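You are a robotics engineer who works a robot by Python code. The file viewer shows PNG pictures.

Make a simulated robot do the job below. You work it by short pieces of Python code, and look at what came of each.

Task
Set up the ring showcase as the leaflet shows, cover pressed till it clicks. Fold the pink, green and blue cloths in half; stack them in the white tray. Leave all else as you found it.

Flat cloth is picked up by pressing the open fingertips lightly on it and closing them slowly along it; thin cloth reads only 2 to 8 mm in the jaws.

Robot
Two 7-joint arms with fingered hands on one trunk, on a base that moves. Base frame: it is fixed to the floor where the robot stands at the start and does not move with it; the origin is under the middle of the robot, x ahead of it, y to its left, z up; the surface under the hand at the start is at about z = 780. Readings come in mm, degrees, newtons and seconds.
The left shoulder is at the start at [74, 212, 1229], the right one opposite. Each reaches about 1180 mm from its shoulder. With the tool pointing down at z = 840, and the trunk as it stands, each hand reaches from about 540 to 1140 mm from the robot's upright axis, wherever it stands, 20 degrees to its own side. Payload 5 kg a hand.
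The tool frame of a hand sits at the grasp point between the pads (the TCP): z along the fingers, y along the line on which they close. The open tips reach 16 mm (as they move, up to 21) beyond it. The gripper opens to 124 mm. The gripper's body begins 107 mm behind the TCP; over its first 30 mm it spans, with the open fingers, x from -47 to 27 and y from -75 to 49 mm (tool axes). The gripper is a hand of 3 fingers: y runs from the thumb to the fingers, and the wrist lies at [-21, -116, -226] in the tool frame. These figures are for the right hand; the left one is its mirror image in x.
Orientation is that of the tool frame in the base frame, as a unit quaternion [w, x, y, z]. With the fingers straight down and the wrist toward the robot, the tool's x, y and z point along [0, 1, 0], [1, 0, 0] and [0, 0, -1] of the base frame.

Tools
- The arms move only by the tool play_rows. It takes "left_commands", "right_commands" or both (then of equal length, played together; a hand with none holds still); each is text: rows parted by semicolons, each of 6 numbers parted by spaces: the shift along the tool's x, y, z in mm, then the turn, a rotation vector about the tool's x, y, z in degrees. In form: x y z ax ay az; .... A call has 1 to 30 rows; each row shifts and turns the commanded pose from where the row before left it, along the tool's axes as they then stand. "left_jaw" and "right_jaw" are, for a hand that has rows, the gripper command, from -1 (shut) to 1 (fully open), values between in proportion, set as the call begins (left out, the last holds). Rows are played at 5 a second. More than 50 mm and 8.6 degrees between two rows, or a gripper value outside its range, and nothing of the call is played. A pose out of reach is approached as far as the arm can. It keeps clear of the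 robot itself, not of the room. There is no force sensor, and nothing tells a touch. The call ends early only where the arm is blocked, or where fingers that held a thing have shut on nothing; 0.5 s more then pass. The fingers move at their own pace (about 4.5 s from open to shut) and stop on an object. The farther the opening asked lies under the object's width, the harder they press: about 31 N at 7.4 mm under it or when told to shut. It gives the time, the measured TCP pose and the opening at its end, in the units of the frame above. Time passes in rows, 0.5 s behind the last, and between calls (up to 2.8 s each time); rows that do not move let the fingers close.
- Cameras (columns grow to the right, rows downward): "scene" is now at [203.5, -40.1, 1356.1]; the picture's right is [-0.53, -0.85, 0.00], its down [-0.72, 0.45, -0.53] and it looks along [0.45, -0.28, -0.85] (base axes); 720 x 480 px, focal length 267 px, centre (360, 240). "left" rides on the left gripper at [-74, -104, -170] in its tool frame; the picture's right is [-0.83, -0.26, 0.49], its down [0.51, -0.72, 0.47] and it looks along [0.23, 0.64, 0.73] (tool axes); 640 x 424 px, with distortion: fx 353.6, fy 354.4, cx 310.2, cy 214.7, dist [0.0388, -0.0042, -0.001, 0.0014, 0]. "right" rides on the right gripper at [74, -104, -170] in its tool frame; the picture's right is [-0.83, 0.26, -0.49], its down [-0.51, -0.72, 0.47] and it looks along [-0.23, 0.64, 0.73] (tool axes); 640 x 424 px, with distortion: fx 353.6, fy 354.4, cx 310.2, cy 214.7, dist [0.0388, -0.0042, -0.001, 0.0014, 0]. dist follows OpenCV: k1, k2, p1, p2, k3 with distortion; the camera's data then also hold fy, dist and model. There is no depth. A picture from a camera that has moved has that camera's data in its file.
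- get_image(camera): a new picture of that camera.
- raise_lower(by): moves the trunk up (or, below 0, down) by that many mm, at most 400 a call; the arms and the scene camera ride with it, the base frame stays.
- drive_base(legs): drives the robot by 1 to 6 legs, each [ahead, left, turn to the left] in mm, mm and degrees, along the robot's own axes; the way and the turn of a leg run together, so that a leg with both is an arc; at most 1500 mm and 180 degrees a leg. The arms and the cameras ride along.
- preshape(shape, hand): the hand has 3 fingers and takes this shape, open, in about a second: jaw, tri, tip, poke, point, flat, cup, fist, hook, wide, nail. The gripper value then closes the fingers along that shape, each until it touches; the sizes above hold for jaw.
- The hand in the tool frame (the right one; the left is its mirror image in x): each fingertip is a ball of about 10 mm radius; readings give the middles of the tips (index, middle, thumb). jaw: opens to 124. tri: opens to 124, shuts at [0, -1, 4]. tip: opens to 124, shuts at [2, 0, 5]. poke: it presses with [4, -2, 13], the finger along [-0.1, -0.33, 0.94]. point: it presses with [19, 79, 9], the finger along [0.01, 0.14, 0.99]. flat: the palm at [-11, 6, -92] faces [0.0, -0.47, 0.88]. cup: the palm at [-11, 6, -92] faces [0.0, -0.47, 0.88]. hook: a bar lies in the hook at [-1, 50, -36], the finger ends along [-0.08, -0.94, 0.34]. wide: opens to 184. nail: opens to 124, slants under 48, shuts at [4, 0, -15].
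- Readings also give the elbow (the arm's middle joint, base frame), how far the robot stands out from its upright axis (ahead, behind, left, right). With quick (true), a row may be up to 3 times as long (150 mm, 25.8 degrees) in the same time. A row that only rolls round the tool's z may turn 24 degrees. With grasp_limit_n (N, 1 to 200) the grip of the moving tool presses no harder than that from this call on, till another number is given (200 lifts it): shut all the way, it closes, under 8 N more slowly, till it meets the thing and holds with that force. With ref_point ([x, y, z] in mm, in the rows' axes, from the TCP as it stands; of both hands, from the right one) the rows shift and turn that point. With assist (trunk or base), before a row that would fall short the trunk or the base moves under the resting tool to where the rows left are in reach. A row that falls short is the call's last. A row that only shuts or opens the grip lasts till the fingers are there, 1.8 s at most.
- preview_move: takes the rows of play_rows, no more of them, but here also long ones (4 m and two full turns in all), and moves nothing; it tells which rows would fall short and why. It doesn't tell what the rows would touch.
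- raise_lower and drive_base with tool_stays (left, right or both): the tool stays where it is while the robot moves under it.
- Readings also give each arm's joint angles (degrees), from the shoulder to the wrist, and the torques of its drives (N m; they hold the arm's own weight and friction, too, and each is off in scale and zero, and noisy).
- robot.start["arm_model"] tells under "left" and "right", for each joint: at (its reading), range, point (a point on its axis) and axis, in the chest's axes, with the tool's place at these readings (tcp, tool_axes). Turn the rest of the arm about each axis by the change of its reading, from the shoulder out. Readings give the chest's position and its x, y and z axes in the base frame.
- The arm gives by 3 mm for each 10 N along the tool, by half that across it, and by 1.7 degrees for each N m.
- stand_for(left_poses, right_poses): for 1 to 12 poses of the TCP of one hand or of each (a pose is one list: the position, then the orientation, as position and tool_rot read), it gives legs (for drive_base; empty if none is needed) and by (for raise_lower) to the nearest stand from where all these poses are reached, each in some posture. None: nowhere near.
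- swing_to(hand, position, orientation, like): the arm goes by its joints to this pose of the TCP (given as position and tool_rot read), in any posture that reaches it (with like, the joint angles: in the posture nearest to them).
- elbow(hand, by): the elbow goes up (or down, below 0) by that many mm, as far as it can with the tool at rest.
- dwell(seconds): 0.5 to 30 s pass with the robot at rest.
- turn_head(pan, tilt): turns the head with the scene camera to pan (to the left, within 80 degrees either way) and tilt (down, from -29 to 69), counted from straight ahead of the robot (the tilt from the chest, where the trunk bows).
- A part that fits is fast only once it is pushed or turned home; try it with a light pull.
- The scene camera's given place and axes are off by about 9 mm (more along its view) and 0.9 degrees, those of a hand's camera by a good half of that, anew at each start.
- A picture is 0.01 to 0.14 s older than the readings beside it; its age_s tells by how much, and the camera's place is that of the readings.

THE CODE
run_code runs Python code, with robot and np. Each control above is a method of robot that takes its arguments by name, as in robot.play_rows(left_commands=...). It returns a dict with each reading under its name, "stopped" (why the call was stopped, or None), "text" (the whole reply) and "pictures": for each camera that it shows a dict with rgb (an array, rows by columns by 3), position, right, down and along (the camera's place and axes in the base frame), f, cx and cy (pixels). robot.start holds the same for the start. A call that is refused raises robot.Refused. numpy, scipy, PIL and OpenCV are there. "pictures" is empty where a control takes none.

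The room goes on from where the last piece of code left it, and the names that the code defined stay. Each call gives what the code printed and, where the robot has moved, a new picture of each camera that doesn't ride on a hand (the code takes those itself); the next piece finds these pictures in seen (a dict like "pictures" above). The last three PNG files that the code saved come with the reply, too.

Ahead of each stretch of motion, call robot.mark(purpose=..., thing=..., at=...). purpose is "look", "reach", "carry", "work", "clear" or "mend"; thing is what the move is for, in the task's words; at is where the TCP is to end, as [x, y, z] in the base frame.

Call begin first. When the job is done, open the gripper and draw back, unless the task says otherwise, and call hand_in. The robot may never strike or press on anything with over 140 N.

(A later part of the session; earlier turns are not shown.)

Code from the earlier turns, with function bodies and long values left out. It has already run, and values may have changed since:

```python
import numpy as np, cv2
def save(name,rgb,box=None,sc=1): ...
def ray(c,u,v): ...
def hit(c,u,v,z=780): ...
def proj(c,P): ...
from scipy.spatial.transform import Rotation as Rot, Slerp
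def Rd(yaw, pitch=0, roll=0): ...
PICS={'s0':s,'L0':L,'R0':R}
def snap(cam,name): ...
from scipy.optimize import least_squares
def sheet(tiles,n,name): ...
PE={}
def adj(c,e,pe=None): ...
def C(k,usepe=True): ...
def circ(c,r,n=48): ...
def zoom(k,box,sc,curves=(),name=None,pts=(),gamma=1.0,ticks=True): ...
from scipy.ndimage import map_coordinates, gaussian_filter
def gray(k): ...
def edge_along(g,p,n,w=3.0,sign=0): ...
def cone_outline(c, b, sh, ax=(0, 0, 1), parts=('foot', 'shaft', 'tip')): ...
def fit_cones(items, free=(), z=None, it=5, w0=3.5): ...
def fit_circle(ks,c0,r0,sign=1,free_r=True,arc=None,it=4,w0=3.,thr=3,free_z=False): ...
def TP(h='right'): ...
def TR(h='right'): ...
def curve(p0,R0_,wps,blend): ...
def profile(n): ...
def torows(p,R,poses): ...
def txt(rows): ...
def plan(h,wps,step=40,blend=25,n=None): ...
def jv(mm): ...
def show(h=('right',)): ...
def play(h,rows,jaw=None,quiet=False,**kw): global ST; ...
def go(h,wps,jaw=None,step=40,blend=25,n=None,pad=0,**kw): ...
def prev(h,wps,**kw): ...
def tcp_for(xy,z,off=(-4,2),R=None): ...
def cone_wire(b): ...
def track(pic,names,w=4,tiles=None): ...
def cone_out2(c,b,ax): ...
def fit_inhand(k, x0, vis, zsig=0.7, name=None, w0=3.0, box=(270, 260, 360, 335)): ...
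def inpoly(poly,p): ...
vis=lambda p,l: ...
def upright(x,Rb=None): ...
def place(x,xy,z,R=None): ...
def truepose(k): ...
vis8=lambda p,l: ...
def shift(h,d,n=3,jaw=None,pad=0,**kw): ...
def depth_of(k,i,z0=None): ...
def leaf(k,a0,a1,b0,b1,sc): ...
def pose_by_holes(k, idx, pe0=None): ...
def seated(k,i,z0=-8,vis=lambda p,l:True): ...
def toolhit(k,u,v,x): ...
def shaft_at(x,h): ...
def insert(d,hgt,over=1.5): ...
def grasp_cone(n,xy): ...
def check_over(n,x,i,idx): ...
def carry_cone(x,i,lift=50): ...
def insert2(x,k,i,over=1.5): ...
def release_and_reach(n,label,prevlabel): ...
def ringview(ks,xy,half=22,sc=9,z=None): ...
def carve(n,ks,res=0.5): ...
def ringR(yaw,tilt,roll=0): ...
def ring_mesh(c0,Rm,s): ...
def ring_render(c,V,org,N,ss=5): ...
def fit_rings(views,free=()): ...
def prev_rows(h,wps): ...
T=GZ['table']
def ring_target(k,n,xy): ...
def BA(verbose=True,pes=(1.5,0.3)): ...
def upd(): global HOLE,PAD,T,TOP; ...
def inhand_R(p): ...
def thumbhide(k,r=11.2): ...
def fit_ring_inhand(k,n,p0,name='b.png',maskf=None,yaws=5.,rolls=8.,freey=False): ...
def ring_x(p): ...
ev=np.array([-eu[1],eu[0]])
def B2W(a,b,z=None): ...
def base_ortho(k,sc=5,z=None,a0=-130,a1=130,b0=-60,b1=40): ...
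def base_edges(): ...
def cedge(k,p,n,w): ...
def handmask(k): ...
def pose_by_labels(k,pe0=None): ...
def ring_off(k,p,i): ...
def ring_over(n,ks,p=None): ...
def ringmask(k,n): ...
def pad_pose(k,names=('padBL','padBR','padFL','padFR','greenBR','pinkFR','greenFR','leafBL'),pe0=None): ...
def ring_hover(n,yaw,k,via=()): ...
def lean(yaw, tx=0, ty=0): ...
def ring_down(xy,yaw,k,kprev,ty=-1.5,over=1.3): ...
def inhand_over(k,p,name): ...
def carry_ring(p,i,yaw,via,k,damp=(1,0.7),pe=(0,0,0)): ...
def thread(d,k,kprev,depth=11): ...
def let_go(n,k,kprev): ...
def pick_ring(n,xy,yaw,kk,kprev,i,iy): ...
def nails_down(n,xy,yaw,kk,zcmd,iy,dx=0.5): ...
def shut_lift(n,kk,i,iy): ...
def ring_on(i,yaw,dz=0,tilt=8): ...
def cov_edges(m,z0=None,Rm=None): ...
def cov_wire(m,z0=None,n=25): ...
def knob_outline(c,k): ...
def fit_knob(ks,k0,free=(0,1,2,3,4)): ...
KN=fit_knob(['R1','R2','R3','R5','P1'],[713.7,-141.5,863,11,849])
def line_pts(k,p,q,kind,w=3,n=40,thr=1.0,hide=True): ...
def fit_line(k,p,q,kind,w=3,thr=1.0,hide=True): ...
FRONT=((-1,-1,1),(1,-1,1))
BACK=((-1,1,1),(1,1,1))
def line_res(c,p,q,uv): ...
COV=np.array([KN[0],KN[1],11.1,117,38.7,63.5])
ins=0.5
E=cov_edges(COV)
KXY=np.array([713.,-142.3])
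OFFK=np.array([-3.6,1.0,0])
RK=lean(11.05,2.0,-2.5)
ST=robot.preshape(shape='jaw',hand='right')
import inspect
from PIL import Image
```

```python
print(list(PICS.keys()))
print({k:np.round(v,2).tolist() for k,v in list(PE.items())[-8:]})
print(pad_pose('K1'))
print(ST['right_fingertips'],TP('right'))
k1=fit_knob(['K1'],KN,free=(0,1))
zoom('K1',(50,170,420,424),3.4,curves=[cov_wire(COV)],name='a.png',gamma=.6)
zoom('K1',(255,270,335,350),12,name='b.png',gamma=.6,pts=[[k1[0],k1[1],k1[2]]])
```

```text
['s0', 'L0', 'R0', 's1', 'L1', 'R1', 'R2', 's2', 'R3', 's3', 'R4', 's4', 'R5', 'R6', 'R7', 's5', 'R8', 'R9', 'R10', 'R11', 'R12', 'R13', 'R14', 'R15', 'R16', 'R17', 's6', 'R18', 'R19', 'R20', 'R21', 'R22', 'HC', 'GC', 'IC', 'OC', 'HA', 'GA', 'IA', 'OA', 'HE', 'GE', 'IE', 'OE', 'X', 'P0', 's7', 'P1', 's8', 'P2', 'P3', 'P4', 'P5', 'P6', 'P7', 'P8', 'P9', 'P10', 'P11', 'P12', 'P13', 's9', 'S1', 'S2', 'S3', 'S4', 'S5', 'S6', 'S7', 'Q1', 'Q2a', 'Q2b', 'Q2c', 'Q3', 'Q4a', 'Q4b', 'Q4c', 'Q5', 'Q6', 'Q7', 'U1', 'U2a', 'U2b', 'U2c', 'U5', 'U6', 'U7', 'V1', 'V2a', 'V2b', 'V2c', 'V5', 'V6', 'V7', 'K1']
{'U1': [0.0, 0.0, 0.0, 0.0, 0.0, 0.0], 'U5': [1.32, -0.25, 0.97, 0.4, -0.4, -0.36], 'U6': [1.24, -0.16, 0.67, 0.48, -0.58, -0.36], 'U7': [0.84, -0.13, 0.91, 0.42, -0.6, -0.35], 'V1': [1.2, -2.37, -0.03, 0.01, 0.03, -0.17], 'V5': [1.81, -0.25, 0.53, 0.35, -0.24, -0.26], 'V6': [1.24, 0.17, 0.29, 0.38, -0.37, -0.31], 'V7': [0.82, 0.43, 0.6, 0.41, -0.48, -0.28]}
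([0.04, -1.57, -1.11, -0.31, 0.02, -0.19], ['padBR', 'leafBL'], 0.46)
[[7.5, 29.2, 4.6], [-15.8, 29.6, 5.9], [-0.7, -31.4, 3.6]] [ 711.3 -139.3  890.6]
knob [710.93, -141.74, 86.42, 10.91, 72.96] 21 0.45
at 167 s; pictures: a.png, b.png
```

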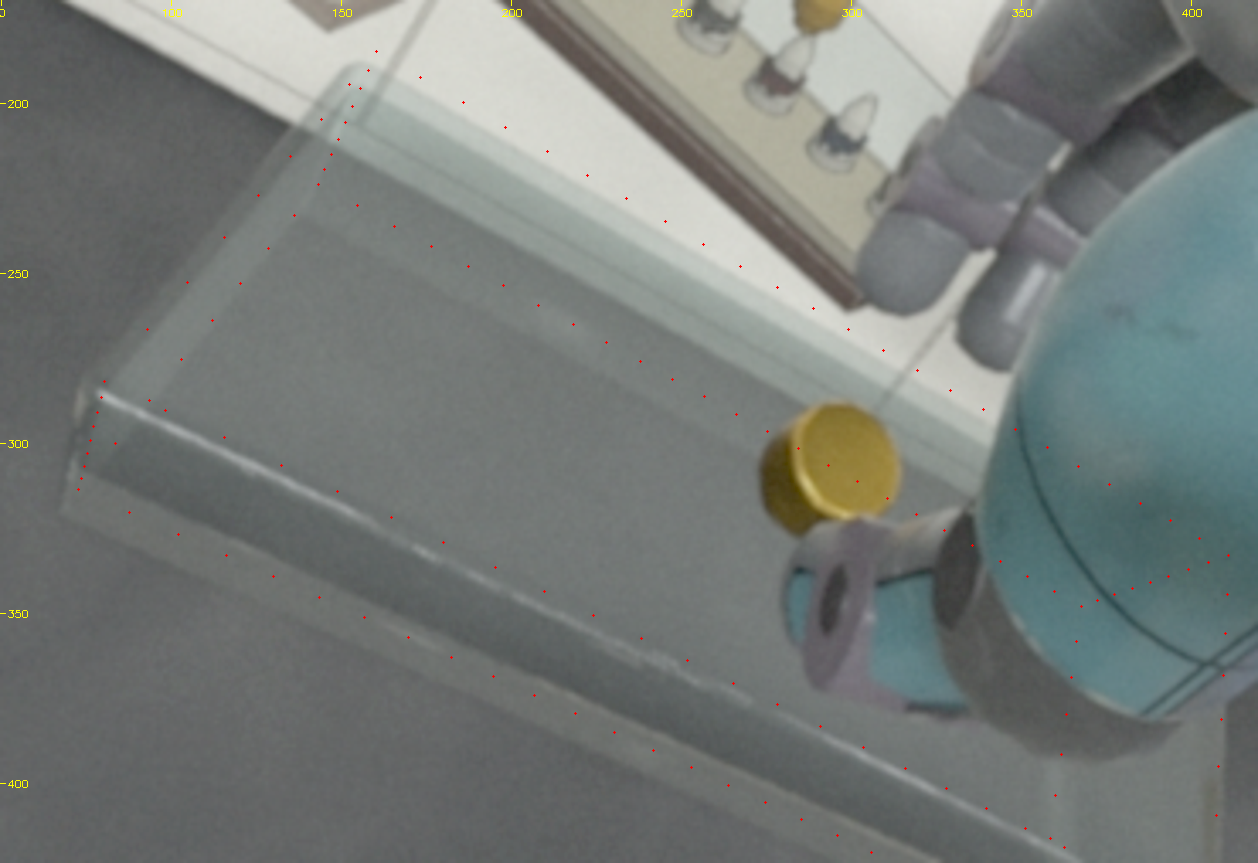

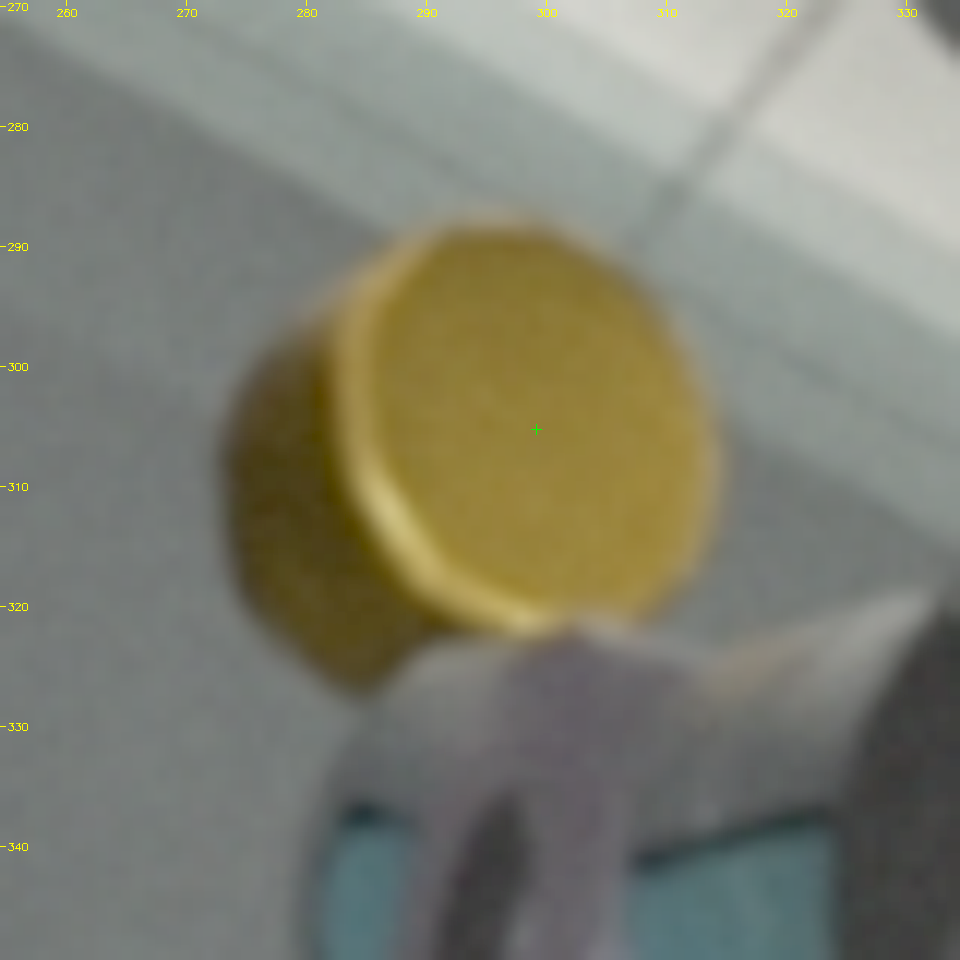

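```python
k1b=fit_knob(['K1'],k1,free=(0,1,2,4))
zoom('K1',(55,265,125,335),12,name='a.png',gamma=.6)
zoom('K1',(115,175,185,245),12,name='b.png',gamma=.7)
zoom('K1',(340,360,430,424),12,name='c.png',gamma=.6)
c=C('K1')
print('bottom FL',hit(c,67,319,T), 'bottom BL',hit(c,137,233,T))
for h in (56,58,60,62,64):
    print(h,hit(c,154,187,T+h),hit(c,75,282,T+h))
```

```text
knob [706.07, -139.53, 93.18, 10.91, 82.18] 21 0.29
bottom FL [650.4 -36.4 778.9] bottom BL [724.5 -23.2 778.9]
56 [730.6 -18.9 834.9] [653.7 -34.  834.9]
58 [729.3 -19.4 836.9] [653.1 -34.5 836.9]
60 [728.  -20.  838.9] [652.5 -34.9 838.9]
62 [726.7 -20.6 840.9] [651.9 -35.4 840.9]
64 [725.4 -21.2 842.9] [651.3 -35.8 842.9]
at 167 s; pictures: a.png, b.png, c.png
```

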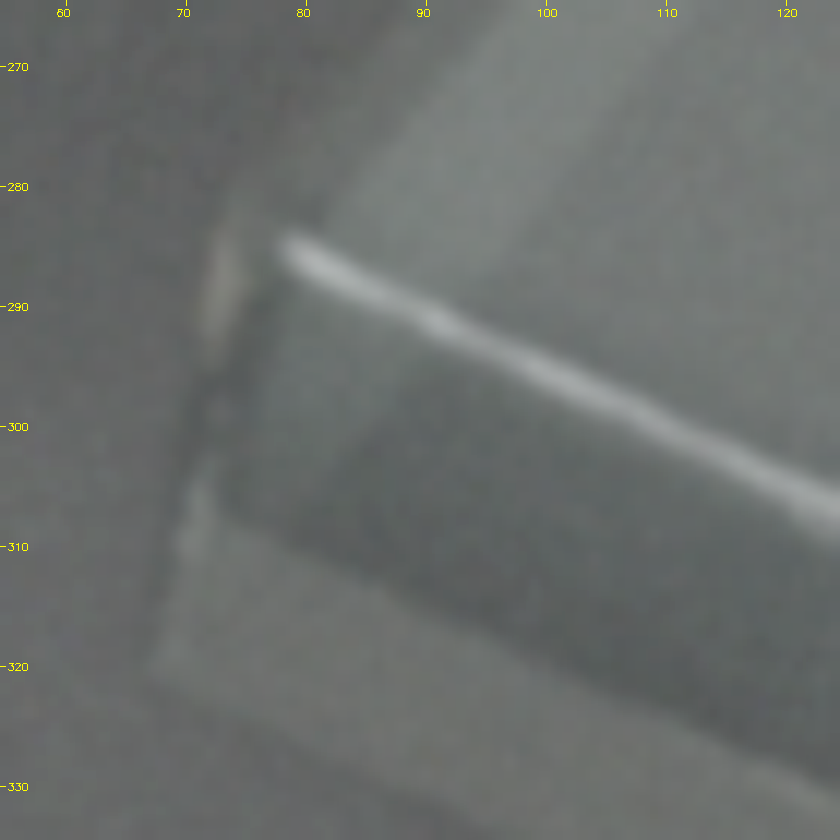

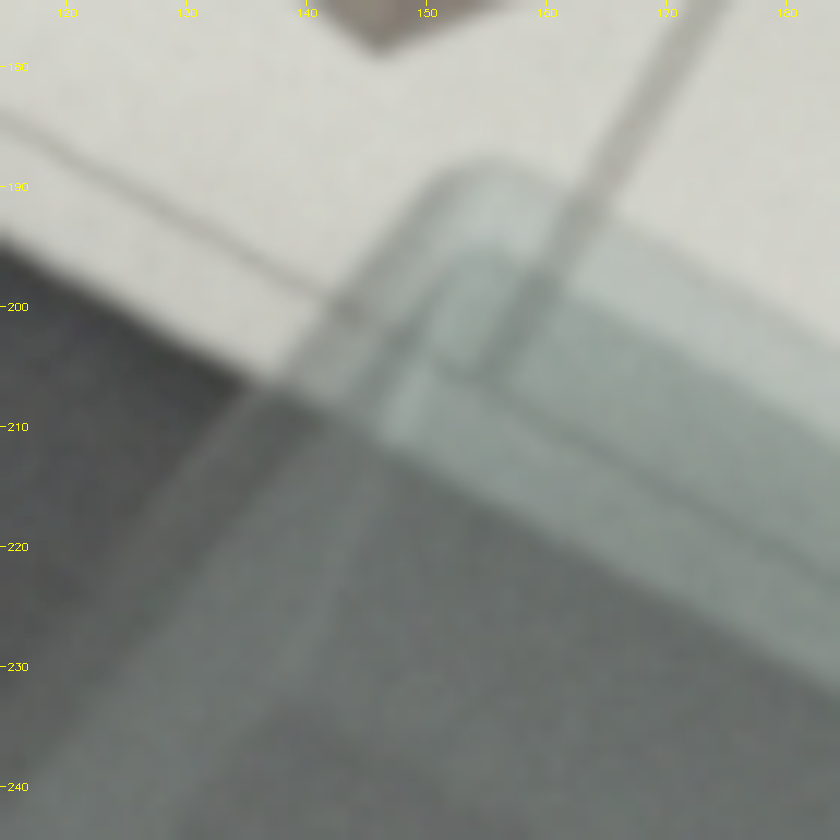

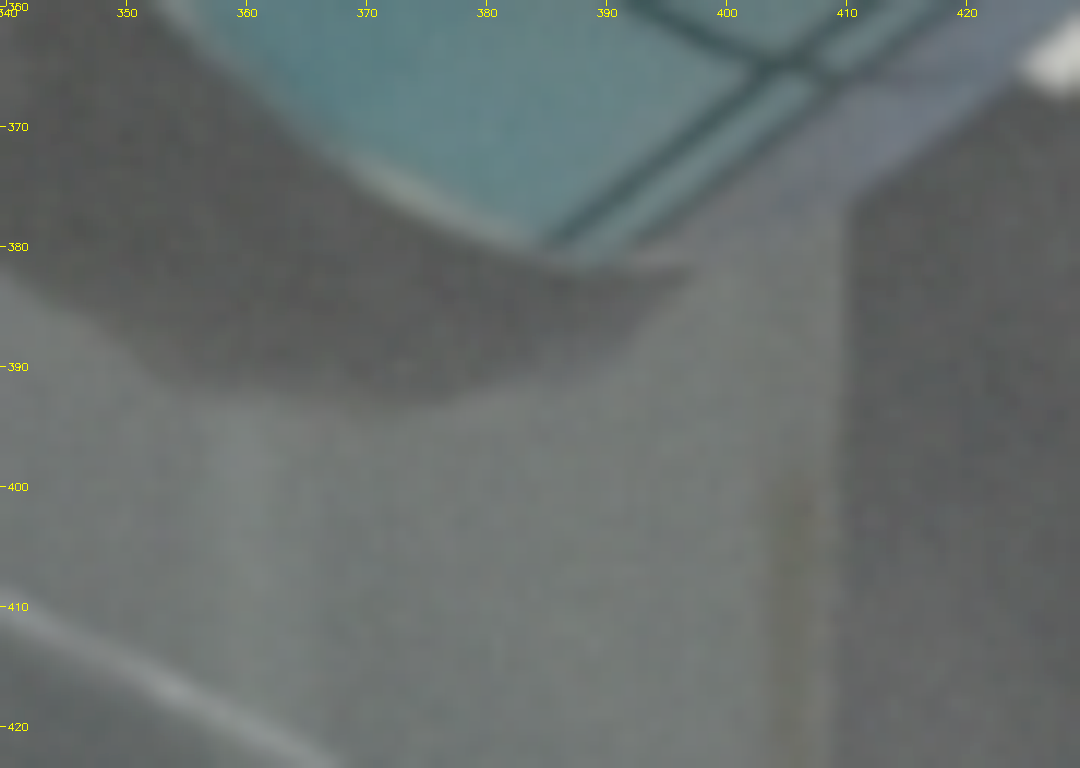

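```python
ks=[]
for k in PICS:
    if PICS[k]['cam']!='right': continue
    u,v=proj(C(k),np.array([KN[0],KN[1],KN[2]-5]))[0]
    d=np.array([KN[0],KN[1],KN[2]])-np.array(C(k)['position'])
    if 12<u<628 and 12<v<412 and d@np.array(C(k)['along'])>0 and not handmask(k)[int(v),int(u)]:
        ks.append(k);print(k,round(u),round(v),round(np.linalg.norm(d)),np.round(PICS[k]['tp']),k in PE, np.round(PE.get(k,np.zeros(6)),1))
```

```text
R1 161 38 426 [ 541. -390.  944.] True [-0.4  0.1  0.6  0.1 -0.   0. ]
R2 263 82 289 [ 602. -267.  856.] True [ 0.4 -0.2  1.2 -0.1 -0.1  0.2]
R3 174 56 269 [ 648. -311.  856.] True [ 0.3  0.4  0.5  0.  -0.1  0.1]
R4 174 55 269 [ 648. -310.  856.] False [0. 0. 0. 0. 0. 0.]
R5 112 33 261 [ 673. -335.  849.] True [ 0.9  0.7 -0.1  0.1 -0.  -0.1]
HC 368 124 332 [ 541. -184.  853.] True [ 0.2  0.5 -0.1 -0.   0.  -0. ]
GC 400 94 317 [ 541. -183.  813.] True [-0.2  0.3 -0.   0.   0.   0. ]
IC 400 94 316 [ 541. -183.  813.] False [0. 0. 0. 0. 0. 0.]
GE 456 102 401 [ 457. -133.  814.] True [-0.3  0.8 -0.2  0.   0.1  0.1]
IE 455 101 401 [ 457. -133.  813.] False [0. 0. 0. 0. 0. 0.]
OE 329 28 387 [ 483. -274.  847.] True [-0.7  0.7 -1.  -0.   0.  -0.1]
X 339 18 385 [ 481. -272.  830.] False [0. 0. 0. 0. 0. 0.]
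P0 323 88 396 [ 476. -203.  893.] False [0. 0. 0. 0. 0. 0.]
P1 395 30 402 [464. -19. 826.] True [-0.7 -1.3 -1.5  0.2  0.4 -0.2]
P4 391 35 404 [464. -20. 831.] True [-0.7 -1.3 -1.5  0.2  0.4 -0.2]
P5 391 35 404 [464. -20. 831.] True [-0.7 -1.3 -1.5  0.2  0.4 -0.2]
Q1 498 85 457 [410. -36. 812.] True [-1.1 -2.3 -0.2 -0.1  0.3 -0.2]
Q2a 513 56 451 [412. -34. 777.] False [0. 0. 0. 0. 0. 0.]
Q2b 513 55 450 [412. -34. 776.] False [0. 0. 0. 0. 0. 0.]
Q2c 496 71 455 [411. -34. 798.] False [0. 0. 0. 0. 0. 0.]
Q3 495 67 454 [411. -34. 798.] True [-0.7 -2.9 -1.1  0.1  0.2 -0. ]
U6 440 100 506 [ 529. -443.  827.] True [ 1.2 -0.2  0.7  0.5 -0.6 -0.4]
at 167 s; pictures: none, as the robot has not moved
```

```python
for sel in (['R2','R3','R5','HC','GC','GE','K1'],['R2','R3','HC','GC','GE','P1','P4','Q1','K1']):
    kk=fit_knob(sel,k1)
c=C('K1')
obs=[((-1,1,1),(153,184.5)),((-1,-1,1),(73.5,281)),((-1,-1,0),(66,322))]
def corners(m):
    a=np.radians(m[2]);v=np.array([np.cos(a),np.sin(a),0]);u=np.array([np.sin(a),-np.cos(a),0]);c0=np.array([m[0],m[1],T])
    return {(i,j,k):c0+i*m[3]*u+j*m[4]*v+k*m[5]*np.array([0,0,1.]) for i in(-1,1) for j in(-1,1) for k in(0,1)}
def dl(c,p,q,uv):
    a,b=proj(c,np.array([p,q]));n=np.array([b[1]-a[1],a[0]-b[0]]);n/=np.linalg.norm(n);return (np.array(uv)-a)@n
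def f(m):
    K=corners(m);r=[proj(c,K[k])[0]-uv for k,uv in obs]
    r.append([dl(c,K[(1,1,1)],K[(1,-1,1)],(410,385)),dl(c,K[(1,1,1)],K[(1,-1,1)],(409.3,420)),(m[2]-11.05)/.1])
    return np.concatenate(r)
so=least_squares(f,COV);print(np.round(so.x,2),np.round(so.fun,2))
COV2=so.x
zoom('K1',(50,170,420,424),3.4,curves=[cov_wire(COV2)],name='a.png',gamma=.6)
```

```text
knob [712.56, -142.43, 84.75, 11.07, 71.71] 175 0.64
knob [712.4, -142.66, 84.31, 11.01, 72.06] 174 0.63
[ 705.7 -138.9   11.1  111.    36.5   73.5] [ 0.8  0.6  0.1 -0.4 -0.8 -0.2 -0.4  0.4  0.2]
at 167 s; pictures: a.png
```

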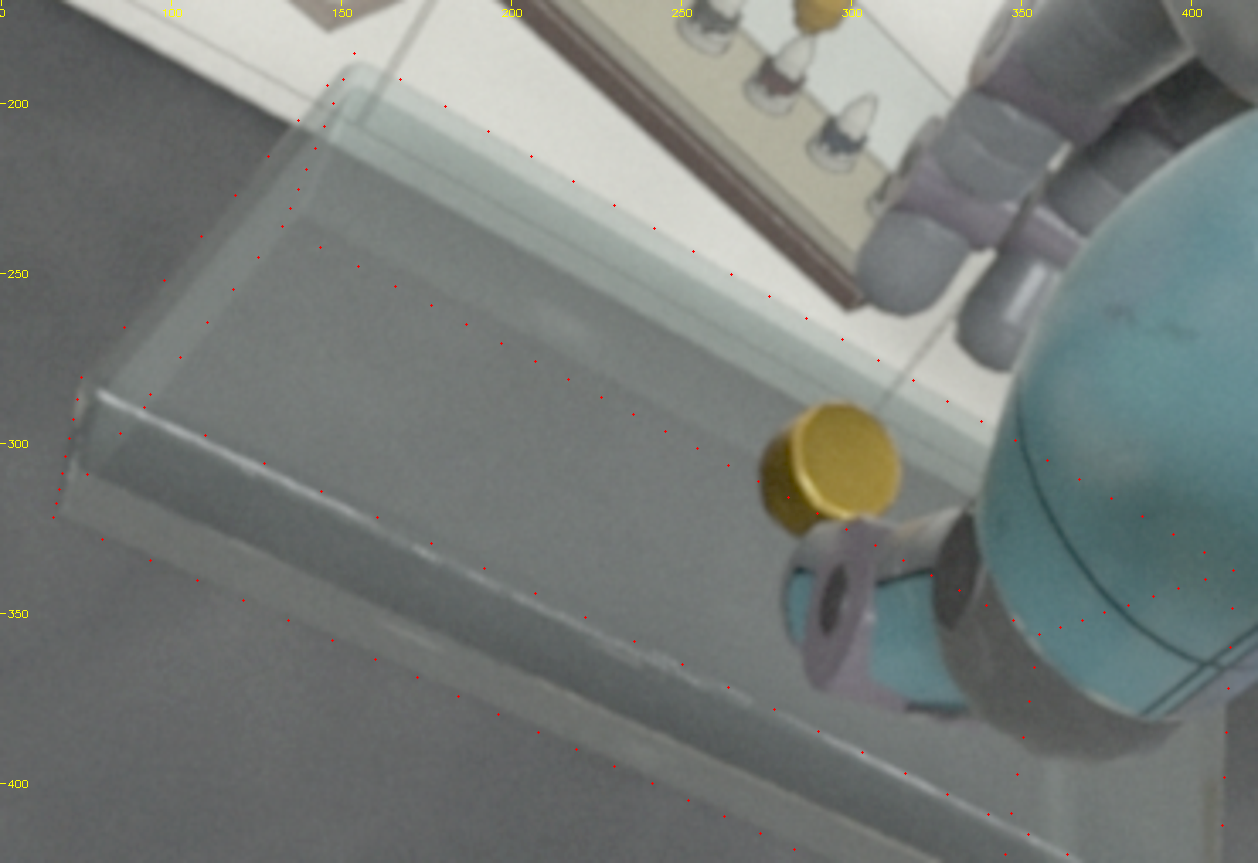

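```python
KN=np.array([712.5,-142.5,T+84.5,11.03,T+72])
pg=np.r_[KN[:2],T+80.3]-PE['K1'][:3]-RK@np.array([-3.8,1,0])
print(pg)
robot.mark(purpose='reach',thing='cover (by its knob)',at=pg.tolist())
go('right',[(pg,RK)],n=3)
snap('right','K2');print(pad_pose('K2',pe0=PE['K1']))
zoom('K2',(0,100,440,424),2.8,name='a.png',gamma=.7,pts=[KN[:3]])
```

```text
[ 710.8 -137.4  860.1]
right t 168.5 p [ 710.6 -137.3  859.7] yaw 11.2 z-axis [0.054, -0.026, -0.998] gap 40.6 [[7.5, 29.2, 4.6], [-15.8, 29.6, 5.9], [-0.7, -31.4, 3.6]] q [121.1, 49.7, -112.2, 97.0, 49.5, -49.6, 68.0] tau [39.81, -1.43, 21.94, 0.39, -1.12, 0.49, 0.39] stopped None
([0.22, -1.89, -1.13, -0.32, 0.01, -0.17], ['padBR', 'leafBL'], 0.06)
at 168 s; pictures: scene, a.png
```

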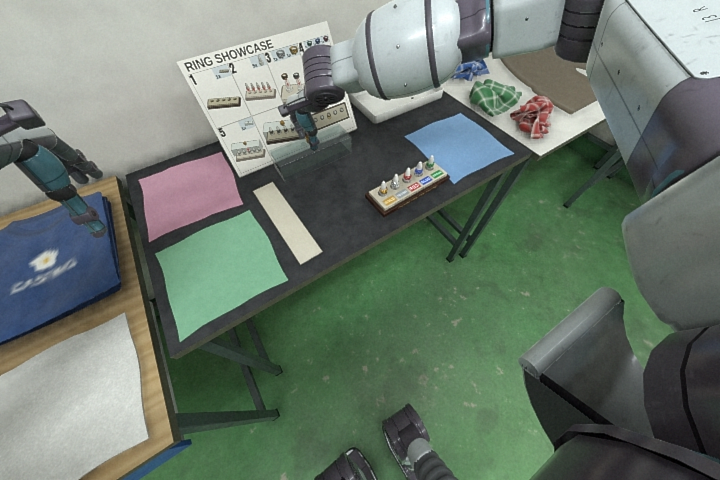

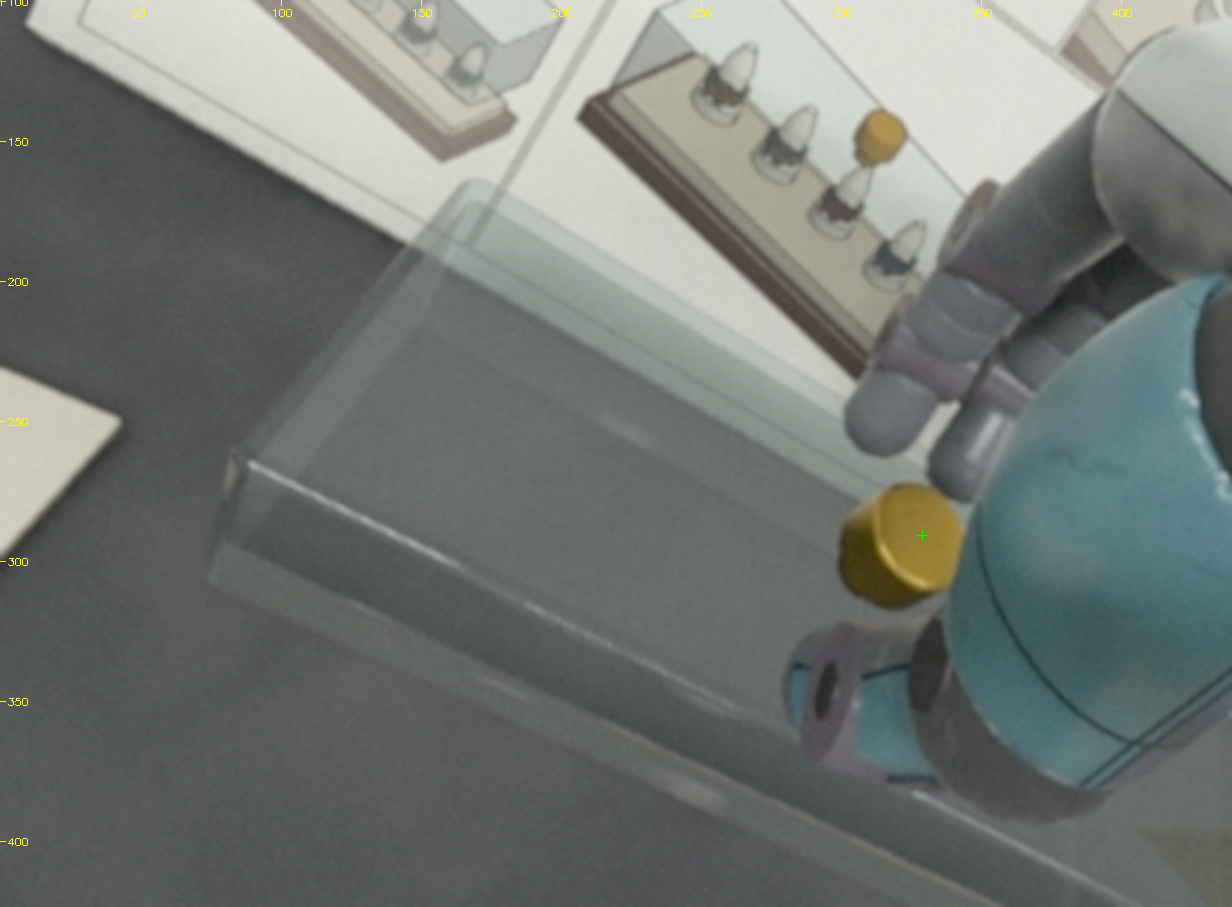

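```python
kk=fit_knob(['R2','R3','HC','GC','GE','K1','K2'],KN)
p,R=truepose('K2');kt=R.T@(np.r_[kk[:2],T+76]-p);print('knob in tool',np.round(kt,1))
if np.hypot(kt[0]+3.8,kt[1]-1)<2.5:
    play('right',[np.zeros(6)]*4,jaw=0,grasp_limit_n=28)
    snap('right','K3');print(pad_pose('K3',pe0=PE['K2']))
    zoom('K3',(0,100,440,424),2.8,name='a.png',gamma=.7,pts=[KN[:3]])
```

```text
knob [712.61, -142.47, 84.51, 10.97, 71.53] 177 0.58
knob in tool [-3.4  1.   3.9]
right t 170.6 p [ 710.2 -137.1  859.5] yaw 11.2 z-axis [0.054, -0.026, -0.998] gap 14.0 [[8.4, 12.9, 5.1], [-14.9, 17.2, 5.3], [0.0, -17.9, 3.3]] q [121.1, 49.7, -112.2, 97.1, 49.3, -49.5, 68.1] tau [40.25, -0.9, 21.89, -0.11, -1.11, 0.5, 0.35] stopped None
([0.22, -1.39, -1.36, -0.37, 0.03, -0.21], ['padBR', 'leafBL'], 0.13)
at 171 s; pictures: scene, a.png
```

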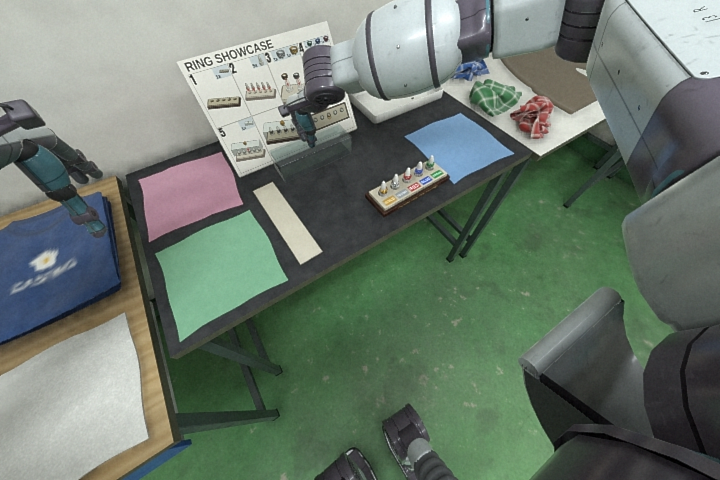

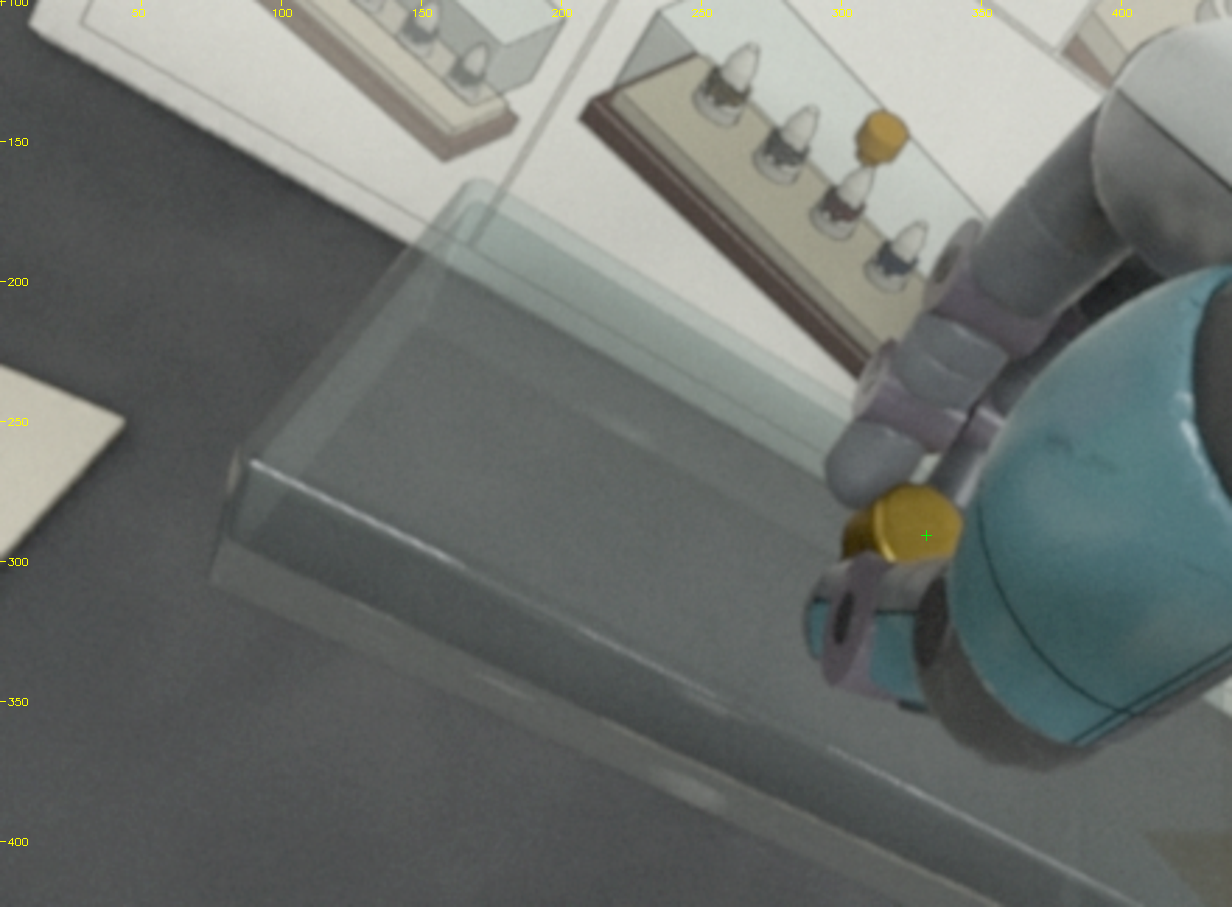

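```python
p3,R3_=truepose('K3')
def Rz(a): return Rot.from_euler('z',a,degrees=True).as_matrix()
CREL_p=R3_.T@(np.array([712.6,-142.5,T])-p3);CREL_R=R3_.T@Rz(11.05)
print(CREL_p)
PADC=B2W(0,-11.1);print(PADC)
RH=Rz(2.1)@TR('right')
ph=np.r_[PADC[:2],858]-Rz(2.1)@R3_@CREL_p-np.array([1.2,0,.6])
print(ph)
robot.mark(purpose='carry',thing='cover',at=(ph-[0,0,62]).tolist())
p0=TP('right')
go('right',[(p0+[-3,0,25],TR('right')),(p0+[-22,-12,62],TR('right'))],step=20,blend=20)
snap('right','K4');print(pad_pose('K4',pe0=PE['K3']))
sheet_im=np.hstack([zoom('K3',(40,130,400,424),2.2,gamma=.7),zoom('K4',(40,130,400,424),2.2,gamma=.7)]);Image.fromarray(sheet_im).save('a.png')
```

```text
[-1.  -2.3 79.4]
[ 493.1 -361.6  804.8]
[ 489.6 -357.7  936.7]
right t 172.1 p [ 688.5 -149.6  921.6] yaw 11.2 z-axis [0.054, -0.026, -0.998] gap 12.3 [[9.5, 14.3, 5.2], [-16.0, 17.2, 5.6], [0.8, -17.3, 3.3]] q [126.8, 53.5, -112.2, 103.0, 53.3, -53.5, 66.0] tau [39.74, -3.86, 23.75, -0.33, -1.16, 0.69, 0.32] stopped None
([0.09, -0.77, -1.31, -0.34, 0.04, -0.15], ['padBR', 'leafBL'], 0.12)
at 172 s; pictures: scene, a.png
```

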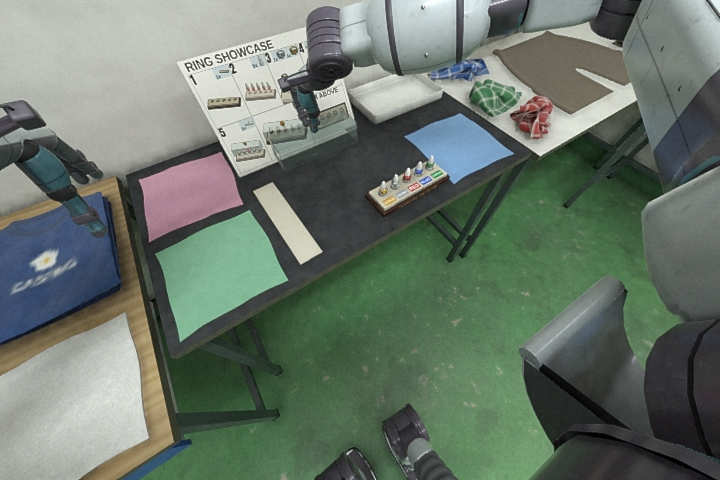

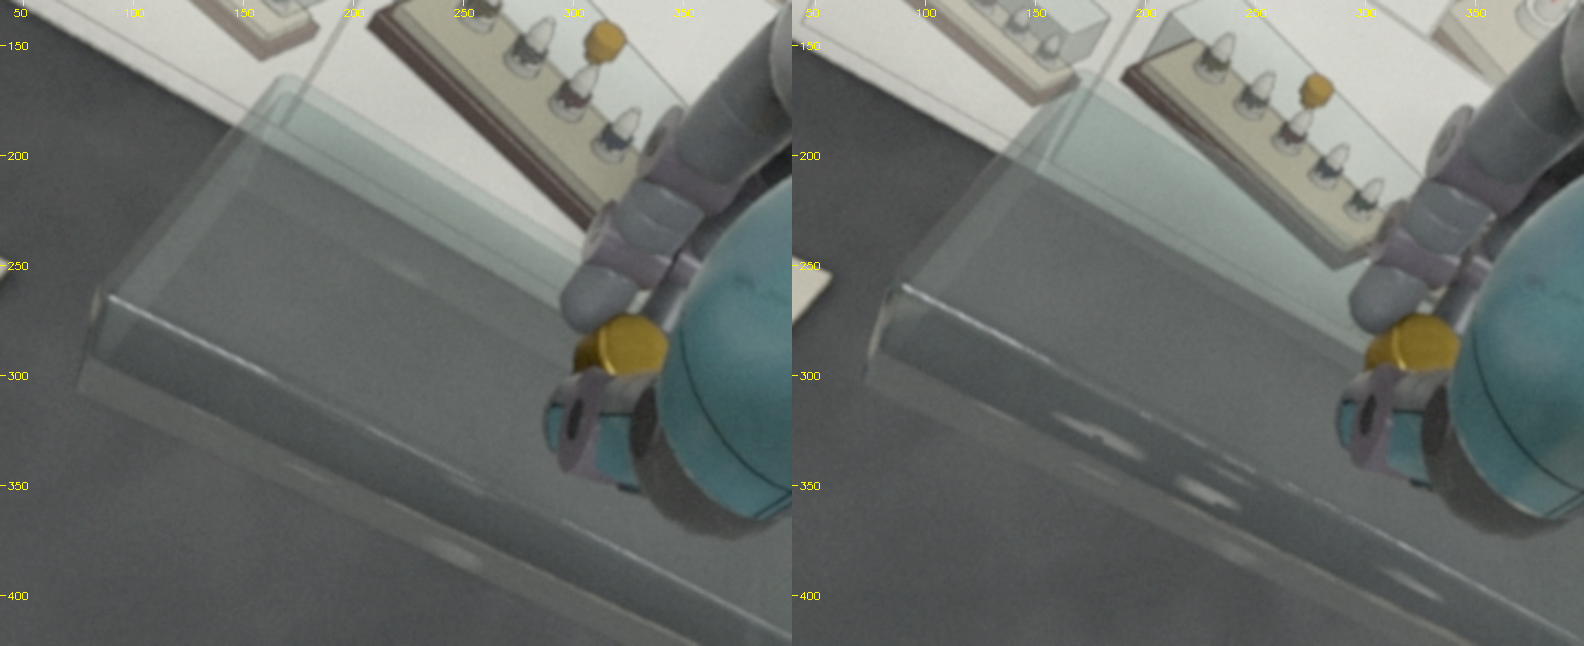

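```python
def stretch(k,box,sc,lo=40,hi=110,curves=(),sm=0.8,name=None):
    im=np.asarray(PICS[k]['rgb']).astype(float);im=gaussian_filter(im,(sm,sm,0));x0,y0,x1,y1=box
    im=np.clip((im-lo)/(hi-lo)*255,0,255).astype(np.uint8)
    im=np.ascontiguousarray(np.array(Image.fromarray(im).crop(box).resize((int((x1-x0)*sc),int((y1-y0)*sc)),Image.BICUBIC)))
    for P in curves:
        for u,v in proj(C(k),P): cv2.circle(im,(int(round((u-x0+.5)*sc-.5)),int(round((v-y0+.5)*sc-.5))),1,(255,0,0),-1)
    st=10 if sc>=4 else 50
    for u in range(-(-x0//st)*st,x1,st):
        X=int((u-x0+.5)*sc);cv2.line(im,(X,0),(X,5),(255,255,0),1);cv2.putText(im,str(u),(X-10,16),0,0.35,(255,255,0),1)
    for v in range(-(-y0//st)*st,y1,st):
        Y=int((v-y0+.5)*sc);cv2.line(im,(0,Y),(5,Y),(255,255,0),1);cv2.putText(im,str(v),(7,Y+4),0,0.35,(255,255,0),1)
    if name: Image.fromarray(im).save(name)
    return im
for j in range(3): snap('right','K4_%d'%j)
def avg(name,ks):
    c=dict(PICS[ks[0]]);c['rgb']=np.mean([np.asarray(PICS[k]['rgb']).astype(float) for k in ks],0);PICS[name]=c
avg('K4',['K4','K4_0','K4_1','K4_2'])
stretch('K3',(50,140,500,424),3,name='a.png');stretch('K4',(50,140,500,424),3,name='b.png')
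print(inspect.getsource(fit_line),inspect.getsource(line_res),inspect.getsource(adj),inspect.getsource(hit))
```

```text
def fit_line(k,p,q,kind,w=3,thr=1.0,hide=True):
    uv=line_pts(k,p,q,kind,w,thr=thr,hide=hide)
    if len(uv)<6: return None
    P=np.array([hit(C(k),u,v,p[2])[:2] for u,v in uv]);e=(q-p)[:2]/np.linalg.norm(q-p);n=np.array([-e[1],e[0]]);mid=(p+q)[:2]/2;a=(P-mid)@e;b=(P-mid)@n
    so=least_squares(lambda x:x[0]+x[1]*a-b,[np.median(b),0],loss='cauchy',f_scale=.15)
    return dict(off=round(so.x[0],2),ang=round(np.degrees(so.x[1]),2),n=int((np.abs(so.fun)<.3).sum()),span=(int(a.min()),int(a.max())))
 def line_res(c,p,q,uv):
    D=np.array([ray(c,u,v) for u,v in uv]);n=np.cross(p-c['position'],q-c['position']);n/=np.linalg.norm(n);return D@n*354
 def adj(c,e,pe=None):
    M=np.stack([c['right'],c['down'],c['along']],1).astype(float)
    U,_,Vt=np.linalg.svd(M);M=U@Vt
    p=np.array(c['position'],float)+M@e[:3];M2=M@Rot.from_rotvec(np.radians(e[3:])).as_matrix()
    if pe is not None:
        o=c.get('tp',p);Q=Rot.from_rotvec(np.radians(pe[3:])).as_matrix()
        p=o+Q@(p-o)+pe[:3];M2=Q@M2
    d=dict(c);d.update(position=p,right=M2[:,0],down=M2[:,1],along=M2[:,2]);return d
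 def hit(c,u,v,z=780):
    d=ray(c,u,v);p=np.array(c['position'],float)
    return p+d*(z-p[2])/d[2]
at 172 s; pictures: a.png, b.png
```

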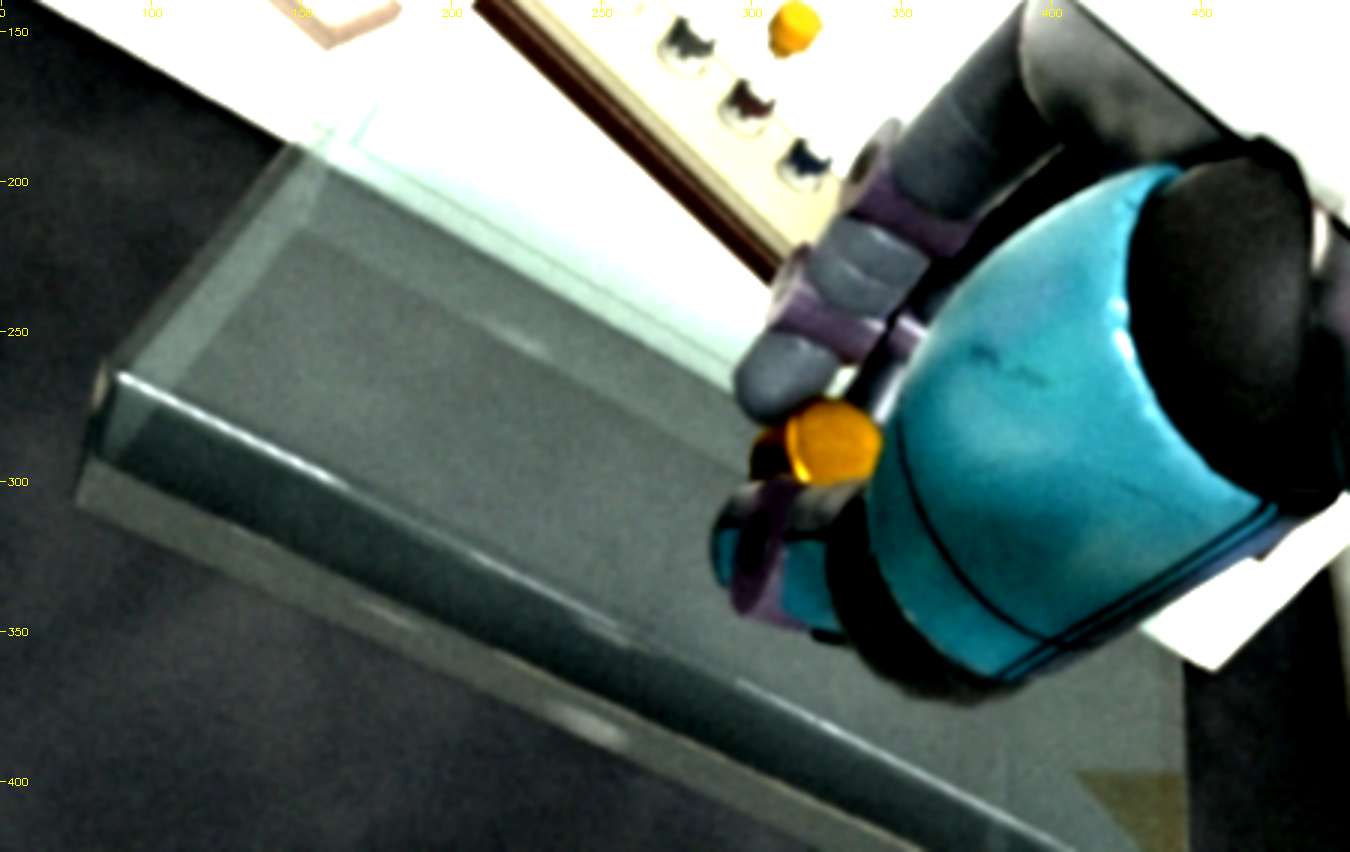

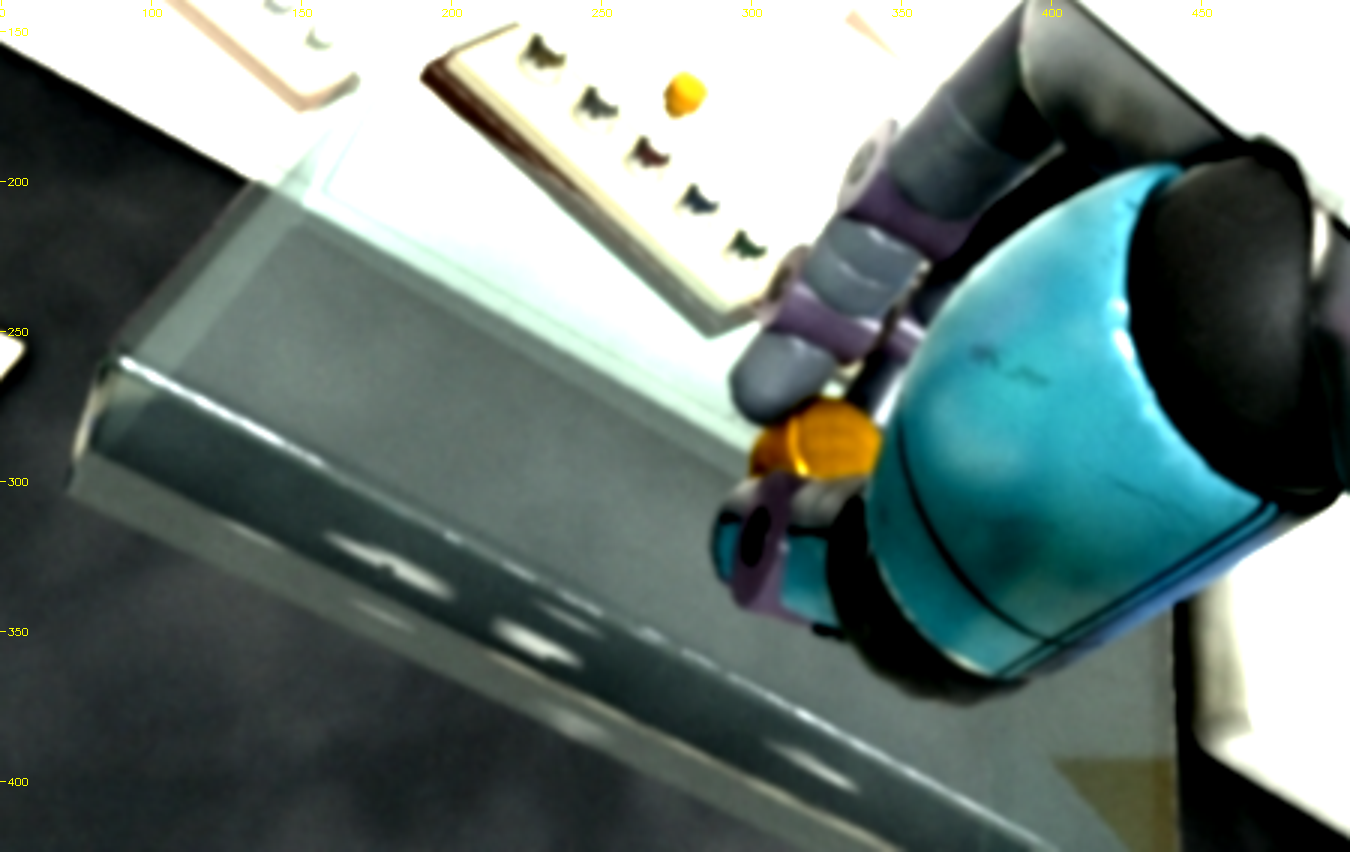

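```python
HL,HW,HH=116.6,38.6,63.5
# cover frame: x = to the back (v), y = to the left, z up
def cw(P,pose): return pose[0]+np.atleast_2d(P)@pose[1].T
pose_tab=(np.array([712.6,-142.5,T]),Rz(11.05))
LINES={'FT':([-HW+1,105,HH],[-HW+1,-100,HH],'ridge'),'FB':([-HW,105,0],[-HW,-100,0],'edge'),'BT':([HW,105,HH],[HW,-100,HH],'edge'),'BB':([HW-2,105,0],[HW-2,-100,0],'edge'),
 'LT':([-30,HL,HH],[30,HL,HH],'edge'),'LB':([-22,HL-2,0],[30,HL-2,0],'edge'),'RT':([-34,-HL,HH],[34,-HL,HH],'edge')}
for k in ('K1','K2','K3'):
    print(k)
    for n,(p,q,kind) in LINES.items():
        P=cw([p,q],pose_tab);print('  ',n,fit_line(k,P[0],P[1],kind,w=3.5,thr=.5))
stretch('K3',(50,140,500,424),3,name='a.png',curves=[cw(np.linspace(p,q,25),pose_tab) for p,q,_ in LINES.values()])
```

```text
K1
   FT {'off': np.float64(1.28), 'ang': np.float64(0.54), 'n': 9, 'span': (-102, -2)}
   FB None
   BT {'off': np.float64(-0.77), 'ang': np.float64(0.23), 'n': 20, 'span': (-102, -2)}
   BB {'off': np.float64(-0.45), 'ang': np.float64(0.54), 'n': 20, 'span': (-102, 28)}
   LT {'off': np.float64(0.57), 'ang': np.float64(0.62), 'n': 32, 'span': (-29, 30)}
   LB {'off': np.float64(0.08), 'ang': np.float64(0.42), 'n': 34, 'span': (-26, 26)}
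   RT None
K2
   FT {'off': np.float64(0.47), 'ang': np.float64(0.14), 'n': 16, 'span': (-102, -7)}
   FB {'off': np.float64(2.0), 'ang': np.float64(0.28), 'n': 6, 'span': (-102, 8)}
   BT {'off': np.float64(-0.9), 'ang': np.float64(0.27), 'n': 18, 'span': (-102, -13)}
   BB {'off': np.float64(-0.71), 'ang': np.float64(0.26), 'n': 20, 'span': (-102, 12)}
   LT {'off': np.float64(0.45), 'ang': np.float64(0.54), 'n': 29, 'span': (-29, 30)}
   LB {'off': np.float64(0.03), 'ang': np.float64(0.3), 'n': 40, 'span': (-25, 26)}
   RT None
K3
   FT {'off': np.float64(0.43), 'ang': np.float64(0.21), 'n': 10, 'span': (-102, -13)}
   FB {'off': np.float64(1.94), 'ang': np.float64(0.12), 'n': 8, 'span': (-97, 8)}
   BT {'off': np.float64(-1.09), 'ang': np.float64(0.27), 'n': 17, 'span': (-102, -18)}
   BB {'off': np.float64(-0.81), 'ang': np.float64(0.28), 'n': 19, 'span': (-102, 12)}
   LT {'off': np.float64(0.74), 'ang': np.float64(0.36), 'n': 32, 'span': (-29, 30)}
   LB {'off': np.float64(0.23), 'ang': np.float64(0.04), 'n': 40, 'span': (-25, 26)}
   RT None
at 172 s; pictures: a.png
```

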